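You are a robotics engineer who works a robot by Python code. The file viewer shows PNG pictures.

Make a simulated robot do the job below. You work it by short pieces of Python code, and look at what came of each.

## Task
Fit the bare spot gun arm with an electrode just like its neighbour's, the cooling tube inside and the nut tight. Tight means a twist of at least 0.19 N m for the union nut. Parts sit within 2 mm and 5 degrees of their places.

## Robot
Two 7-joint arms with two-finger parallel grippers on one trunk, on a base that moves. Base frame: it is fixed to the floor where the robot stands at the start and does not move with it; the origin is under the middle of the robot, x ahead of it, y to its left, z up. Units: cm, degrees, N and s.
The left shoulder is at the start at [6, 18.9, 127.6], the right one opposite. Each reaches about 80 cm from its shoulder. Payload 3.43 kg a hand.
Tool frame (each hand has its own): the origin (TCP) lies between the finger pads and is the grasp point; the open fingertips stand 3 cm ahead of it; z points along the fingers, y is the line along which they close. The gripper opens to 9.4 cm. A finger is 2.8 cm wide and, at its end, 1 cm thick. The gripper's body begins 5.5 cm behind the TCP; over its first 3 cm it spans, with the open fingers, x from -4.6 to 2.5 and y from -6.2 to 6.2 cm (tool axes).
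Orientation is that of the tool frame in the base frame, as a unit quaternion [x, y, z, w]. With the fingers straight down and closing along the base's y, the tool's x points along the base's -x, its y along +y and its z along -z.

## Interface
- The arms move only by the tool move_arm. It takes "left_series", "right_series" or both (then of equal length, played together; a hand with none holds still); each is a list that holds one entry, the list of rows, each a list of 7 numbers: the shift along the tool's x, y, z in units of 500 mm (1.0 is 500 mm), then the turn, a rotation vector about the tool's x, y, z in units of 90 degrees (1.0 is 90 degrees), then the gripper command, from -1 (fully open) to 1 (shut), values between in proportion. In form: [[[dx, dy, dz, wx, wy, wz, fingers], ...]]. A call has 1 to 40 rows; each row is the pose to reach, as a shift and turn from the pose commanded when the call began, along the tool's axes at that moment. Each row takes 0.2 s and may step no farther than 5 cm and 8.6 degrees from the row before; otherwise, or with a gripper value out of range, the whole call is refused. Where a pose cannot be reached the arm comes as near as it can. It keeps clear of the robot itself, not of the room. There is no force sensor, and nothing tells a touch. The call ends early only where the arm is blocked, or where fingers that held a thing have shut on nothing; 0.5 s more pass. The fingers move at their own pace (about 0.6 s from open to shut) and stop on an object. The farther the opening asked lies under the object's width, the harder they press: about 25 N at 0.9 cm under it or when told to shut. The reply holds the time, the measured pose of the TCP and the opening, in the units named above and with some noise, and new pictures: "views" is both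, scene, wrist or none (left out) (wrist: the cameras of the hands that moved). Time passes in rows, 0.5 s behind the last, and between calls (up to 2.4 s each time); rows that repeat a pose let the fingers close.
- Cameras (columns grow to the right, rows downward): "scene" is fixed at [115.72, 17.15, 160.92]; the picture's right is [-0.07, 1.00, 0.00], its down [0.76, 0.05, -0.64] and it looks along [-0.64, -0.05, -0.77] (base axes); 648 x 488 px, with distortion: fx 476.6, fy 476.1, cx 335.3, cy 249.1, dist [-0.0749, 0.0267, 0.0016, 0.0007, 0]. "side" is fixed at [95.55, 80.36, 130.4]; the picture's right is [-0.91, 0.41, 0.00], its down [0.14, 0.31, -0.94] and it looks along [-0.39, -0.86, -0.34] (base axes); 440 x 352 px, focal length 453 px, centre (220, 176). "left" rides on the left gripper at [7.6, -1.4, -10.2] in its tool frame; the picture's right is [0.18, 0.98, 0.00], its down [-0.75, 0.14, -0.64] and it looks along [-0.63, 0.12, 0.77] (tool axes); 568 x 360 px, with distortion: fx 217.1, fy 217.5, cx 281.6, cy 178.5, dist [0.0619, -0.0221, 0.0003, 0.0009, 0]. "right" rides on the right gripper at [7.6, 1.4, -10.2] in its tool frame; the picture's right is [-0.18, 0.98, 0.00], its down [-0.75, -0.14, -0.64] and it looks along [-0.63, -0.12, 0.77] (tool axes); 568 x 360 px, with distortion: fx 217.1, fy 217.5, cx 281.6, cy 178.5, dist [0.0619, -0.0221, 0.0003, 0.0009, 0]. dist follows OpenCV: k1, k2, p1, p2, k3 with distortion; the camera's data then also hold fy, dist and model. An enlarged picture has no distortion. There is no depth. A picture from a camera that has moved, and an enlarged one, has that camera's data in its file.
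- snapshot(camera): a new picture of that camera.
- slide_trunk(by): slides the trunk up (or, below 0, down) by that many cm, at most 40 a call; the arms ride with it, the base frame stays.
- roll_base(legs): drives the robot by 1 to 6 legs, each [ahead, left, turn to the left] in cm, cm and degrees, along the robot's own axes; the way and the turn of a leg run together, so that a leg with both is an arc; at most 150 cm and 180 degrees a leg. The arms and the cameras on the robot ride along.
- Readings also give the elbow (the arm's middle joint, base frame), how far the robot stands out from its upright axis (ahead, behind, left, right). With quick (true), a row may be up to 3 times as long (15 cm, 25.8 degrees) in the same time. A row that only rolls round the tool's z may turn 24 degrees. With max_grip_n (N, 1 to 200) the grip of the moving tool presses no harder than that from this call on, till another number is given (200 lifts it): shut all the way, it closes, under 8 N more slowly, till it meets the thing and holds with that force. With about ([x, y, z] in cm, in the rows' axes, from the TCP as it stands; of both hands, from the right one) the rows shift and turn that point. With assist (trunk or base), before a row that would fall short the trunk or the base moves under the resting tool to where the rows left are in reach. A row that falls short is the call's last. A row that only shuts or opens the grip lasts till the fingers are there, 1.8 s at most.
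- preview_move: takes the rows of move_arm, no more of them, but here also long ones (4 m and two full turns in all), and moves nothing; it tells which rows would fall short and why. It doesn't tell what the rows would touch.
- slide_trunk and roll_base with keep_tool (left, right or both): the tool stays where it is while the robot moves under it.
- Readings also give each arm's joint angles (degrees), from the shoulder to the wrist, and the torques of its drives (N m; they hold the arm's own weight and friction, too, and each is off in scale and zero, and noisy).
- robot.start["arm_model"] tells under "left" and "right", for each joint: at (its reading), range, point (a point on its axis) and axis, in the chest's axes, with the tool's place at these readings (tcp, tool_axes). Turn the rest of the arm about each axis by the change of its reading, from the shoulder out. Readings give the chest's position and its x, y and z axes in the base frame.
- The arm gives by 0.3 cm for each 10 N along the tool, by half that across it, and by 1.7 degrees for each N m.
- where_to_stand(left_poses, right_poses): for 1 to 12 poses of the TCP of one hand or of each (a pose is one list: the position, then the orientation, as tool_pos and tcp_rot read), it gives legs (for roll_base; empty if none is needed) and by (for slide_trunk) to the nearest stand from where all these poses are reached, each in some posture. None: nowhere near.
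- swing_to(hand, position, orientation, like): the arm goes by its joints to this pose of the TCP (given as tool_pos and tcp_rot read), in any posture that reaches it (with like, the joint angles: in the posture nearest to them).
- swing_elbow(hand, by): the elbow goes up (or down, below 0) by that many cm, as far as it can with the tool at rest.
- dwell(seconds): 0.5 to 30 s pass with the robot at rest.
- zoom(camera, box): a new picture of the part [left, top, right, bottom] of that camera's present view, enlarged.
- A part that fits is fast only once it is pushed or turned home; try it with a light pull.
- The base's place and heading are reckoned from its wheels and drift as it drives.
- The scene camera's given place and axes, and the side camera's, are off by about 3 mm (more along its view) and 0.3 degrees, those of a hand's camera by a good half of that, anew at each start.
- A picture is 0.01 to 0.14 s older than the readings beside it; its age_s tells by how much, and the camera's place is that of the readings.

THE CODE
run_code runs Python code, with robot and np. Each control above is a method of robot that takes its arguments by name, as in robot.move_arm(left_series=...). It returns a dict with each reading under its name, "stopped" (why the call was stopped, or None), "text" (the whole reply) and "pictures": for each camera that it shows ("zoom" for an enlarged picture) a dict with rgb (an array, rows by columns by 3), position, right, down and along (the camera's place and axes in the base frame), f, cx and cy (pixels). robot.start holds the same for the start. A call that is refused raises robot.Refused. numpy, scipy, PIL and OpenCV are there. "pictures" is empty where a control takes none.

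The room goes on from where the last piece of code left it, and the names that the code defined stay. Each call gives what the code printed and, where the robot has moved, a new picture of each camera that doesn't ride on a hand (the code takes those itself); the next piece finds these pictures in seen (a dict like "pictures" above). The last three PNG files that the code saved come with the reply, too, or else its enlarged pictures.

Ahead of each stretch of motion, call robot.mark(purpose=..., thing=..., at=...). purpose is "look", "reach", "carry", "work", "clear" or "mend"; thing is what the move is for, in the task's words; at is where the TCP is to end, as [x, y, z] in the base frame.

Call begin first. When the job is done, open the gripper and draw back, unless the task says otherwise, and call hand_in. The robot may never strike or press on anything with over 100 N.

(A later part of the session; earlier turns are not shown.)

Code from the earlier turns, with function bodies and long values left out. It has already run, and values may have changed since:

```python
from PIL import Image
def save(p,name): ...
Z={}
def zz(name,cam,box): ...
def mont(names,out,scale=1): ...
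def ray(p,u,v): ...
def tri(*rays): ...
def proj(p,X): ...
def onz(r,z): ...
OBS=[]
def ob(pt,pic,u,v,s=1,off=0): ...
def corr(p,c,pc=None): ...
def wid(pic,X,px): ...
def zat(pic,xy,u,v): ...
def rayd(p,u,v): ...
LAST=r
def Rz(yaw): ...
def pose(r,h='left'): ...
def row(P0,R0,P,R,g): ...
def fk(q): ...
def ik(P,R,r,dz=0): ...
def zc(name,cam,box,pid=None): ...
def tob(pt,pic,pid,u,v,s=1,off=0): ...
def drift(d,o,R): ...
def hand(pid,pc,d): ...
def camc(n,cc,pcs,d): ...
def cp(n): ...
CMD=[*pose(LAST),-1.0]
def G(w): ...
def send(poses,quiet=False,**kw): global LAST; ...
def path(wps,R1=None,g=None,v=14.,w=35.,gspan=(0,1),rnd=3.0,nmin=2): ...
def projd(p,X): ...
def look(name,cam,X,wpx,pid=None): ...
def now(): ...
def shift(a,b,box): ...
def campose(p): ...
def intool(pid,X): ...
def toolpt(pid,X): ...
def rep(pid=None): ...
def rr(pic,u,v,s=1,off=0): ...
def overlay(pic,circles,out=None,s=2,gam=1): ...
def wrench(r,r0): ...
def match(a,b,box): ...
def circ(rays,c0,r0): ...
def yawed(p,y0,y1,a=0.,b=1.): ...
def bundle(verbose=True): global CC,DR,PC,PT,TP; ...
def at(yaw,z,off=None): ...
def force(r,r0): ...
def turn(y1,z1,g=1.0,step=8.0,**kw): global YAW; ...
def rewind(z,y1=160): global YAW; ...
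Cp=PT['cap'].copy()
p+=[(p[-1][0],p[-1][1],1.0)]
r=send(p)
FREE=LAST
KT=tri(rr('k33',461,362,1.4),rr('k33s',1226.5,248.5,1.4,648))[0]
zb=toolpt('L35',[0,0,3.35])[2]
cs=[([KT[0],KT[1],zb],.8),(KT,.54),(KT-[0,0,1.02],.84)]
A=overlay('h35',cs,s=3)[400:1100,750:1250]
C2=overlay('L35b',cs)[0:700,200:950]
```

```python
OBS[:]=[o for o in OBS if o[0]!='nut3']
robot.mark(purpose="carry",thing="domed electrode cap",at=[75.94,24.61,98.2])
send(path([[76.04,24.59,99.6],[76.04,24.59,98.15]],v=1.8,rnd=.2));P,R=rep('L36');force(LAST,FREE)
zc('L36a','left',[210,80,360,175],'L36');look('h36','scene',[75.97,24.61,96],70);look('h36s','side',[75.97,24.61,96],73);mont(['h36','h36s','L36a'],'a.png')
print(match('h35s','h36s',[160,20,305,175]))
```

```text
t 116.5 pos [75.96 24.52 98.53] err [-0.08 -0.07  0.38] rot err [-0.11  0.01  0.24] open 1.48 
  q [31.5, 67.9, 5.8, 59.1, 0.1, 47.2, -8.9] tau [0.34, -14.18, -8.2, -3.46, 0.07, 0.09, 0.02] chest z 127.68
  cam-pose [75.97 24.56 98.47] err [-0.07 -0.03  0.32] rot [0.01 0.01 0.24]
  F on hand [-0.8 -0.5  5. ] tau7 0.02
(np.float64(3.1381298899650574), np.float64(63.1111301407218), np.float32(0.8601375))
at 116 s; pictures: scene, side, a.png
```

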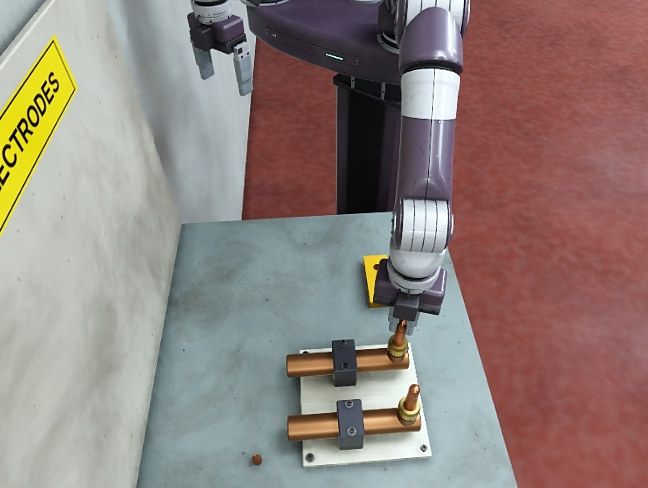

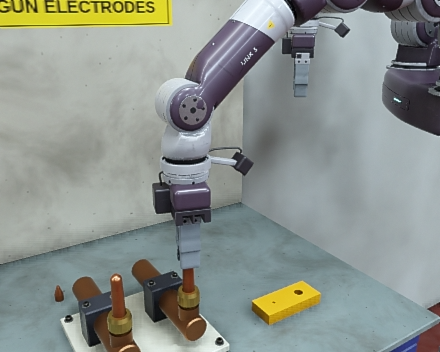

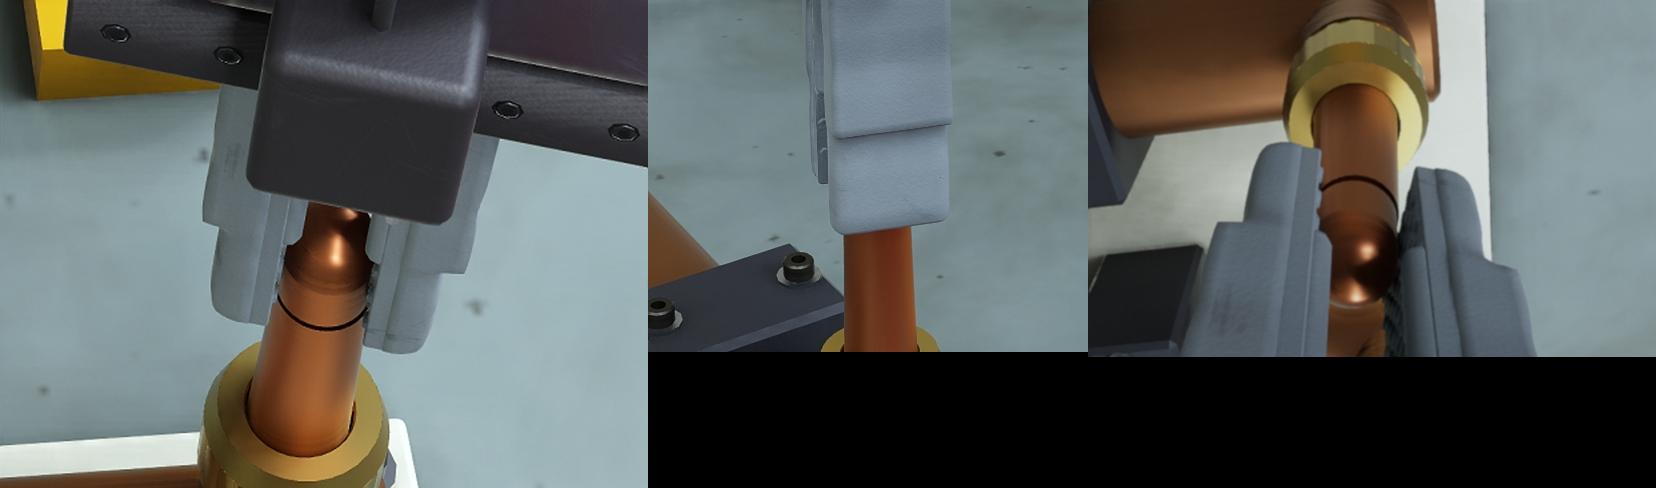

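```python
robot.mark(purpose="work",thing="domed electrode cap",at=[75.94,24.61,98.3])
p=path([[76.04,24.59,97.15]],v=1.5,nmin=4);p+=[p[-1]]
send(p);P,R=rep('L37');force(LAST,FREE)
zc('L37a','left',[210,80,360,175],'L37');look('h37','scene',[75.97,24.61,96],70);look('h37s','side',[75.97,24.61,96],73);mont(['h37','h37s','L37a'],'a.png')
print(match('h36s','h37s',[160,60,305,235]))
look('m37','scene',[86.88,26.11,96],70)
Image.fromarray(np.concatenate([Z['h36']['rgb'][200:380,240:400],Z['h37']['rgb'][200:380,240:400],Z['m37']['rgb'][180:360,240:400]],1)).resize((1440,540),Image.BICUBIC).save('b.png')
```

```text
t 117.6 pos [75.91 24.52 98.06] err [-0.13 -0.07  0.91] rot err [-0.01 -0.11  0.24] open 1.48 
  q [31.5, 69.0, 5.6, 58.0, 0.0, 47.1, -8.8] tau [-0.21, -9.03, -4.78, -1.68, 0.14, -0.41, -0.02] chest z 127.86
  cam-pose [75.9  24.64 98.03] err [-0.14  0.05  0.88] rot [ 0.03 -0.18  0.28]
  F on hand [-2.7  0.6 15.9] tau7 -0.02
(np.float64(-0.9550464637577534), np.float64(16.6868736743927), np.float32(0.9736095))
at 118 s; pictures: scene, side, a.png, b.png
```

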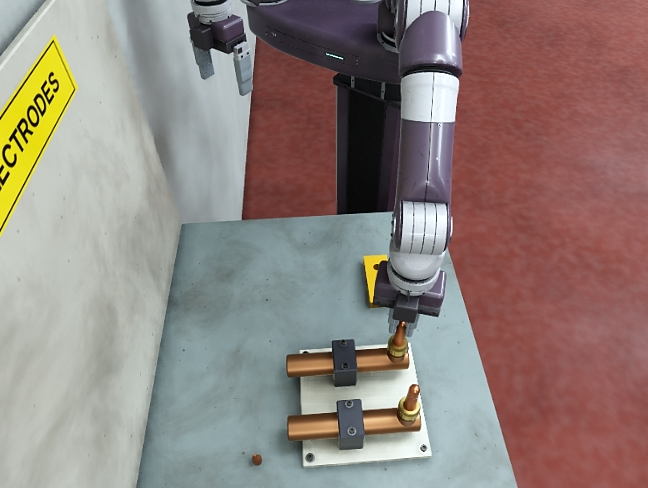

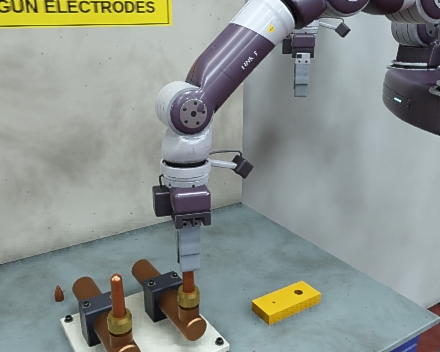

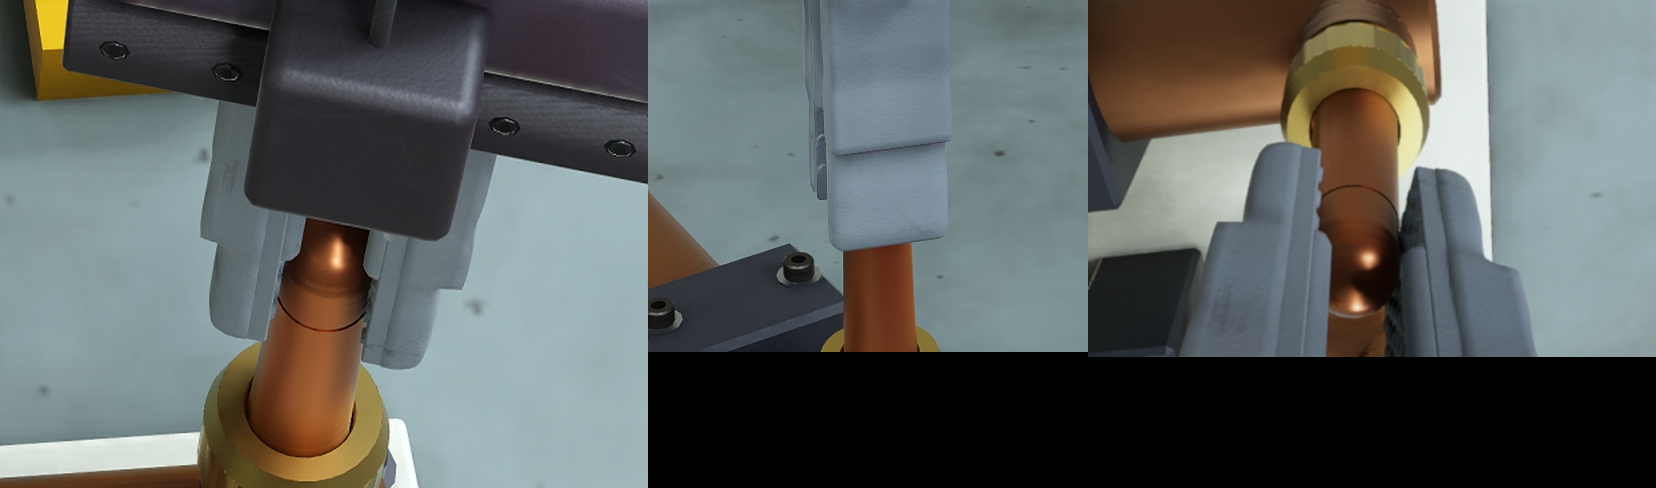

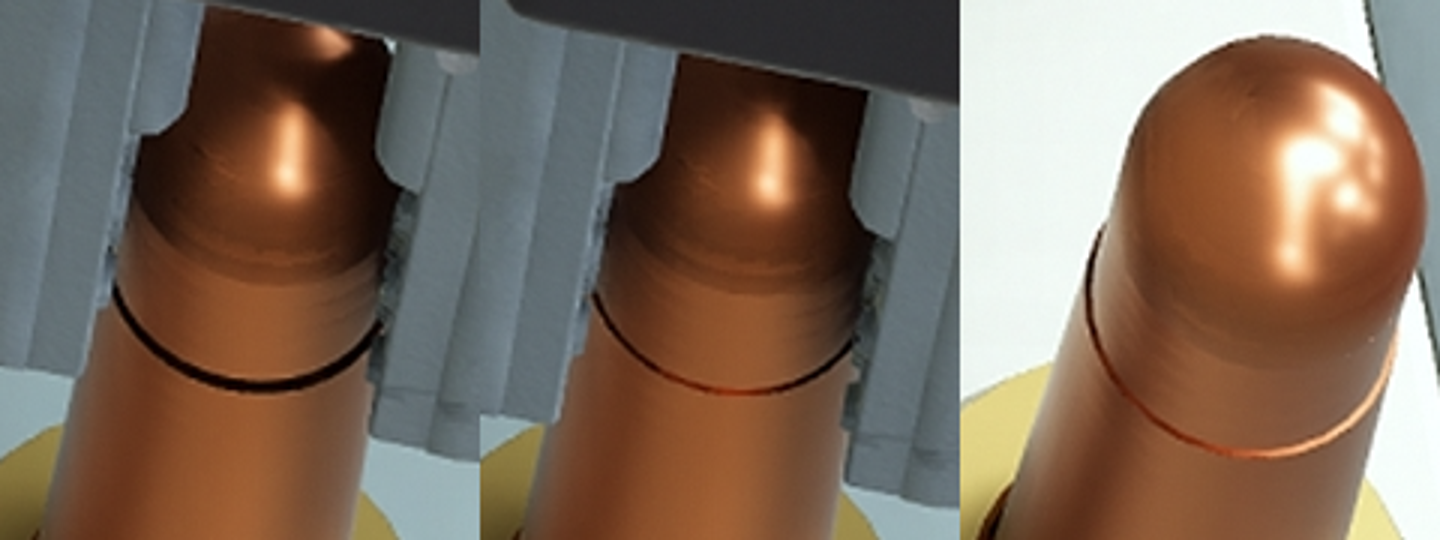

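```python
robot.mark(purpose="work",thing="domed electrode cap",at=[75.94,24.61,98.7])
send(path([[76.04,24.59,97.95]],v=3,nmin=2))
send(path([[76.04,24.59,98.65]],v=1,nmin=4),max_grip_n=2);rep('L38');force(LAST,FREE)
zc('L38a','left',[210,80,360,175],'L38');look('h38','scene',[75.97,24.61,96],70);look('h38s','side',[75.97,24.61,96],73);mont(['h38','h38s','L38a'],'a.png')
print(match('h37s','h38s',[160,60,305,250]))
Image.fromarray(np.concatenate([Z['h37']['rgb'][200:380,240:400],Z['h38']['rgb'][200:380,240:400],Z['m37']['rgb'][180:360,240:400]],1)).resize((1440,540),Image.BICUBIC).save('b.png')
```

```text
t 118.3 pos [75.96 24.53 98.07] err [-0.08 -0.06  0.12] rot err [-0.08  0.35  0.13] open 1.48 
  q [31.5, 68.4, 5.8, 58.7, 0.1, 47.1, -8.9] tau [0.46, -17.19, -9.59, -4.04, 0.06, 0.1, 0.01] chest z 127.84
t 119.4 pos [75.88 24.64 98.72] err [-0.16  0.05  0.07] rot err [-0.13 -0.22  0.24] open 1.6 
  q [31.6, 67.1, 6.1, 59.8, 0.1, 46.8, -9.0] tau [0.28, -18.03, -10.99, -4.93, -0.04, 0.17, 0.04] chest z 127.87
  cam-pose [75.86 24.56 98.63] err [-0.18 -0.03 -0.02] rot [-0.05 -0.17  0.06]
  F on hand [-0.4 -0.4 -2.5] tau7 0.04
(np.float64(1.282541275024414), np.float64(-21.08080841600895), np.float32(0.96195054))
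at 119 s; pictures: scene, side, a.png, b.png
```

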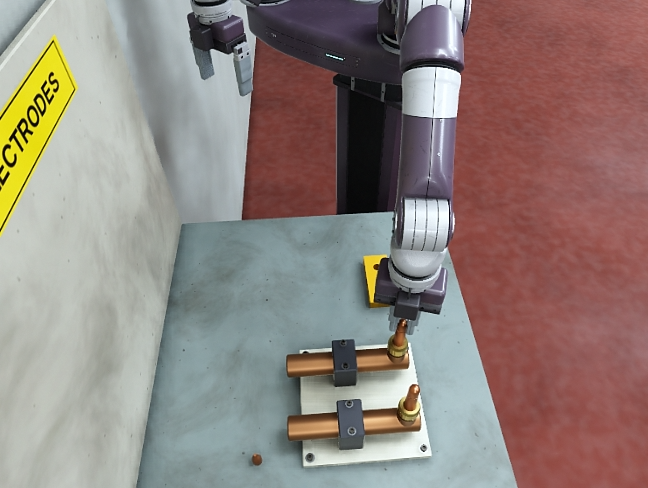

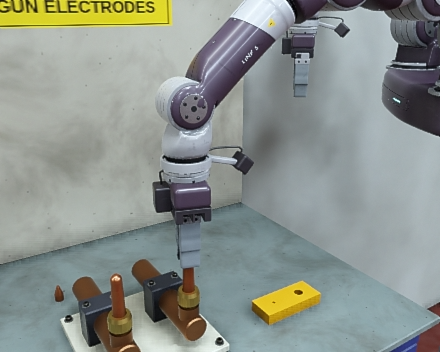

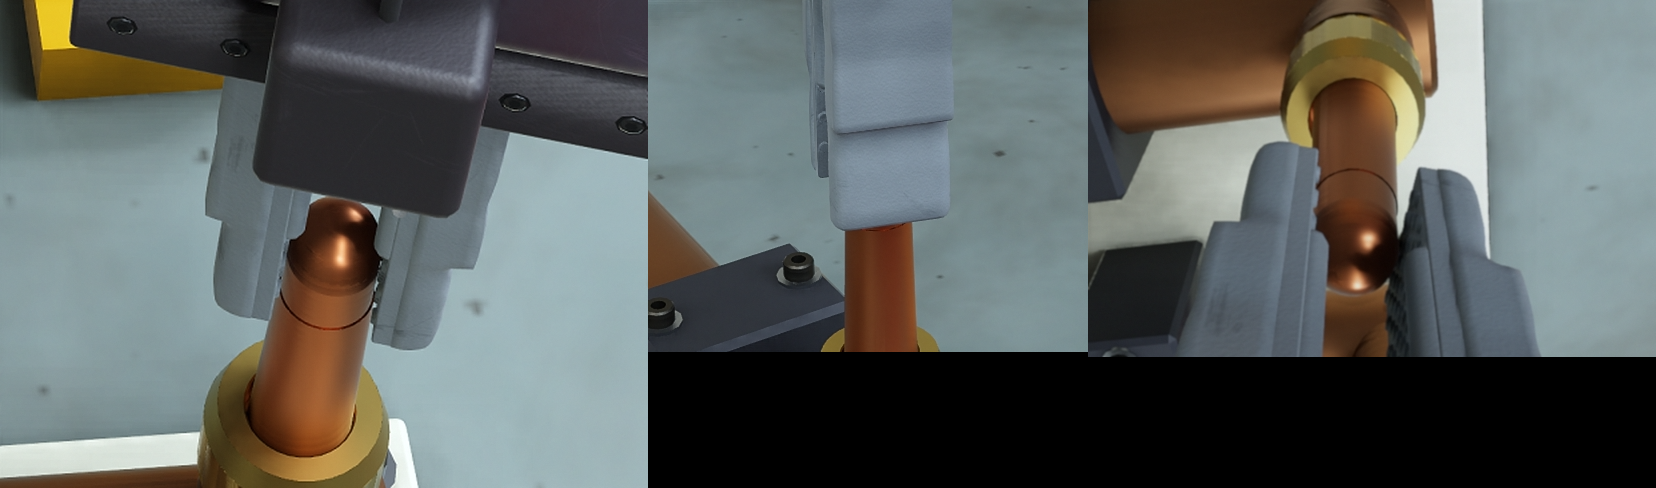

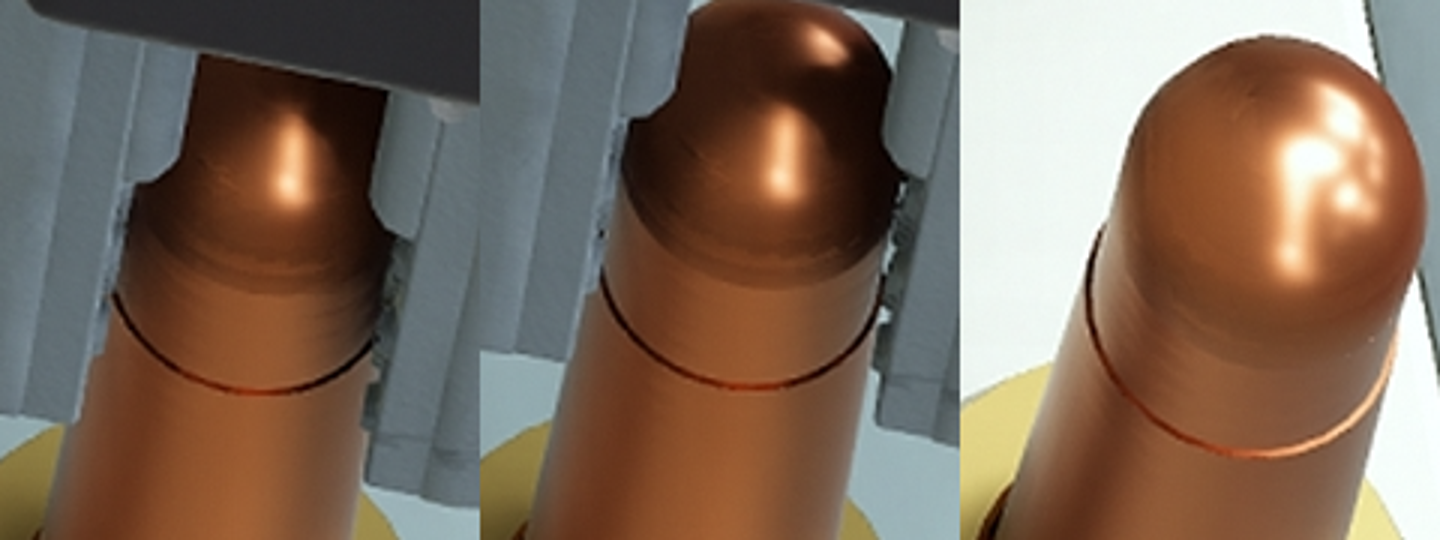

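```python
robot.mark(purpose="clear",thing="electrode",at=[60,25,111])
send([(CMD[0],CMD[1],G(4.0))],quiet=True)
send(path([[76.04,24.59,104],[60,25,111]],g=-1.0,v=12,gspan=(0,.5),rnd=2.6),max_grip_n=200);rep('L39')
look('f1','scene',[75.97,24.61,93],70);look('f1s','side',[75.97,24.61,93],80);look('f2','scene',[86.88,26.11,93],70);look('f2s','side',[86.88,26.11,93],80)
S=PT['sock'];M=PT['model']
def cs(c):return [([c[0],c[1],z],r_) for z,r_ in [(88.13,1.6),(88.77,1.7),(90.86,1.5),(94.9,.84),(96.4,.8)]]
Image.fromarray(np.concatenate([overlay('f1s',cs(S))[:,240:640],overlay('f2s',cs(M))[:,240:640]],1)).resize((1200,1056),Image.BICUBIC).save('a.png')
Image.fromarray(np.concatenate([overlay('f1',cs(S))[100:950,350:950],overlay('f2',cs(M))[100:950,350:950]],1)).save('b.png')
mont(['f1','f1s'],'c.png',1.4)
```

```text
t 122.6 pos [ 60.09  24.82 111.04] err [ 0.09 -0.18  0.04] rot err [-0.25 -0.21  0.24] open 9.38 
  q [31.7, 23.0, 17.9, 105.2, 0.3, 33.7, -9.3] tau [0.22, -11.33, -7.82, -3.1, -0.01, 0.09, 0.03] chest z 127.76
  cam-pose [ 59.9   24.78 111.12] err [-0.1  -0.22  0.12] rot [-0.25 -0.12  0.12]
at 123 s; pictures: scene, side, a.png, b.png, c.png
```

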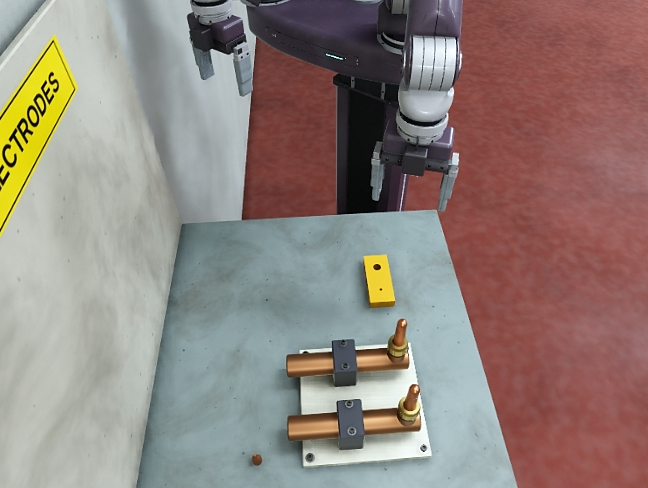

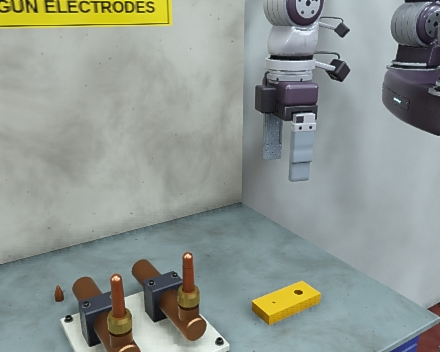

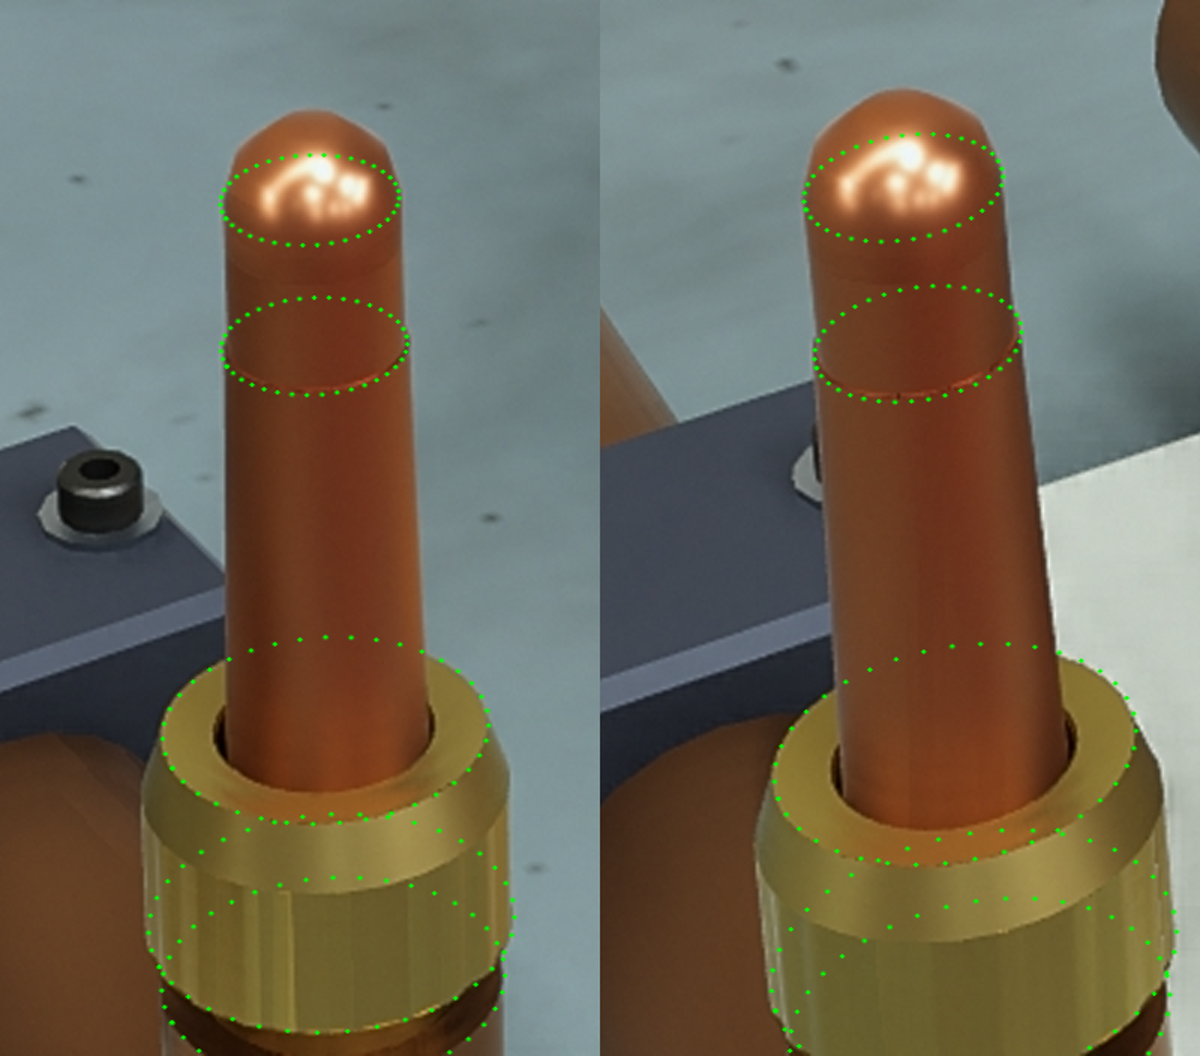

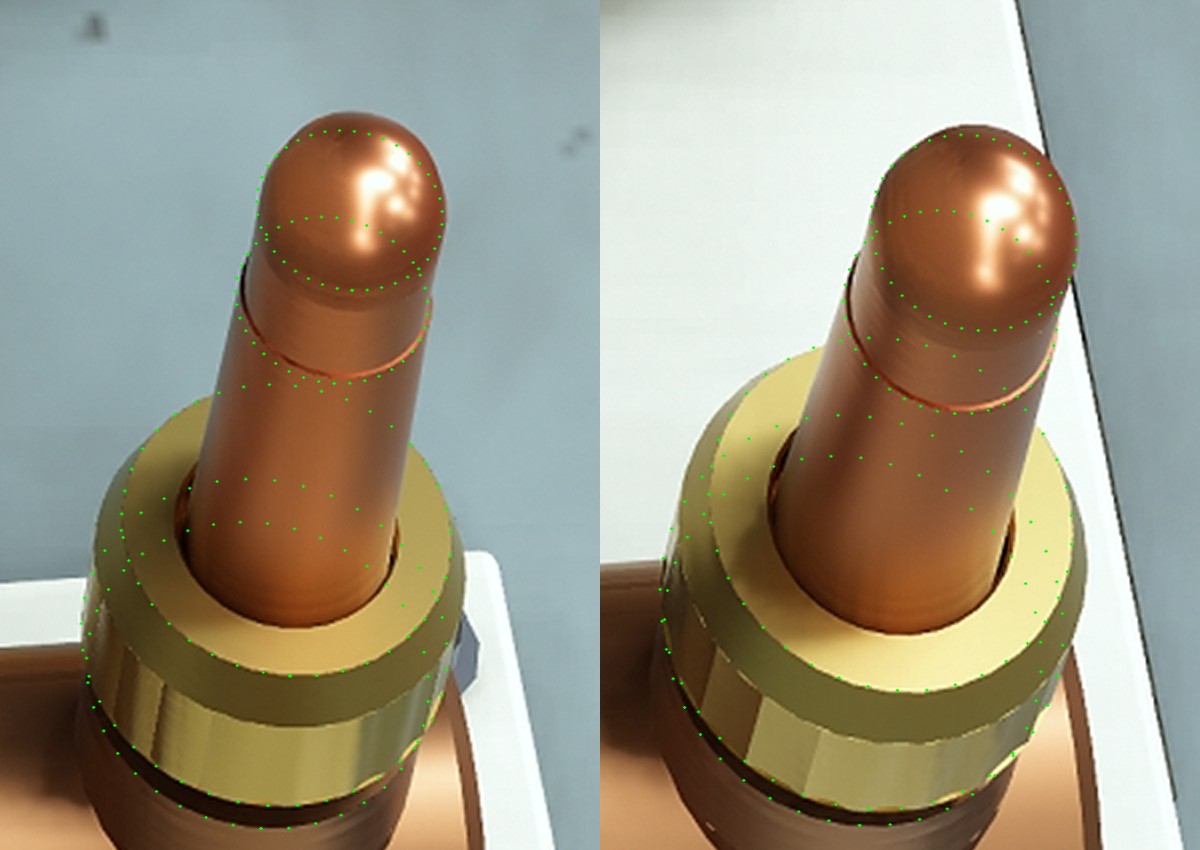

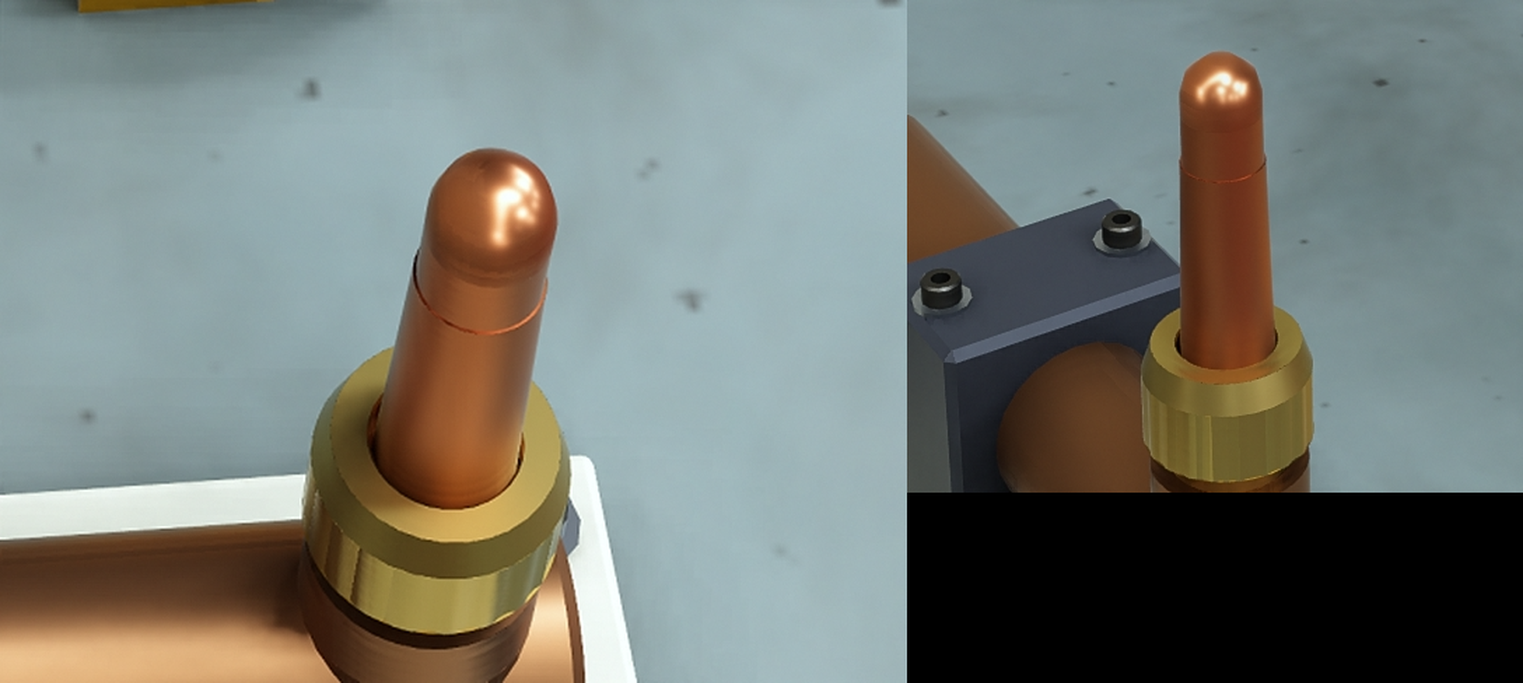

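```python
look('h40s','side',[75.97,24.61,91.5],73)
Image.fromarray(np.concatenate([Z[n]['rgb'][200:330,140:310] for n in('h32s','h40s')],0)).resize((680,1040),Image.BICUBIC).save('a.png')
```

```text
at 123 s; pictures: a.png
```

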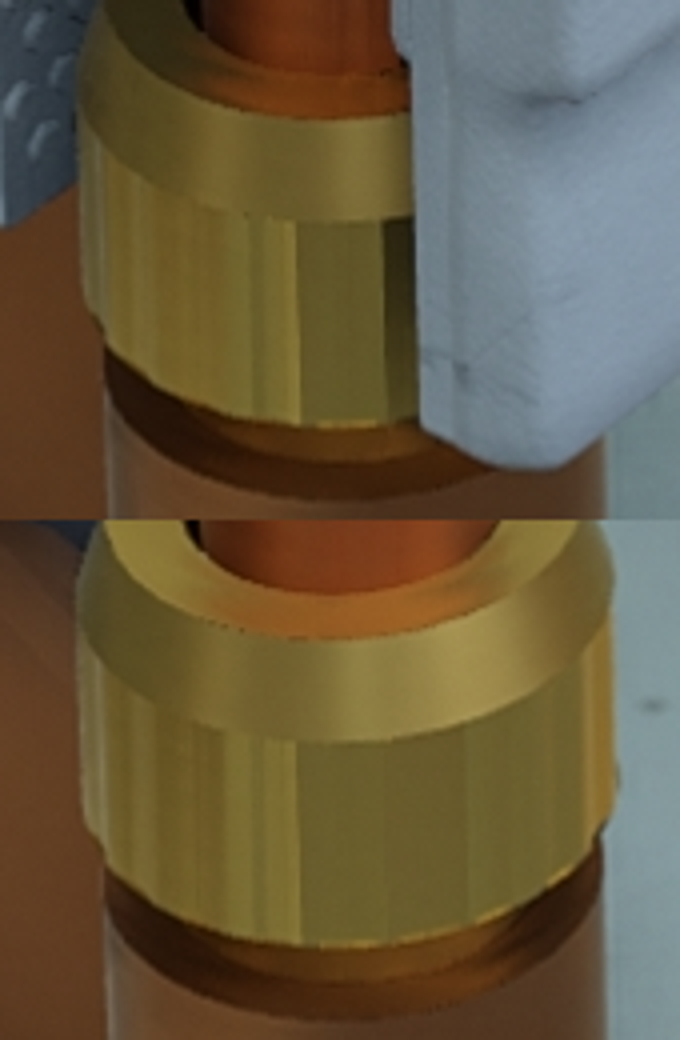

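Request:
hand_in()

```text
Handed in.
```

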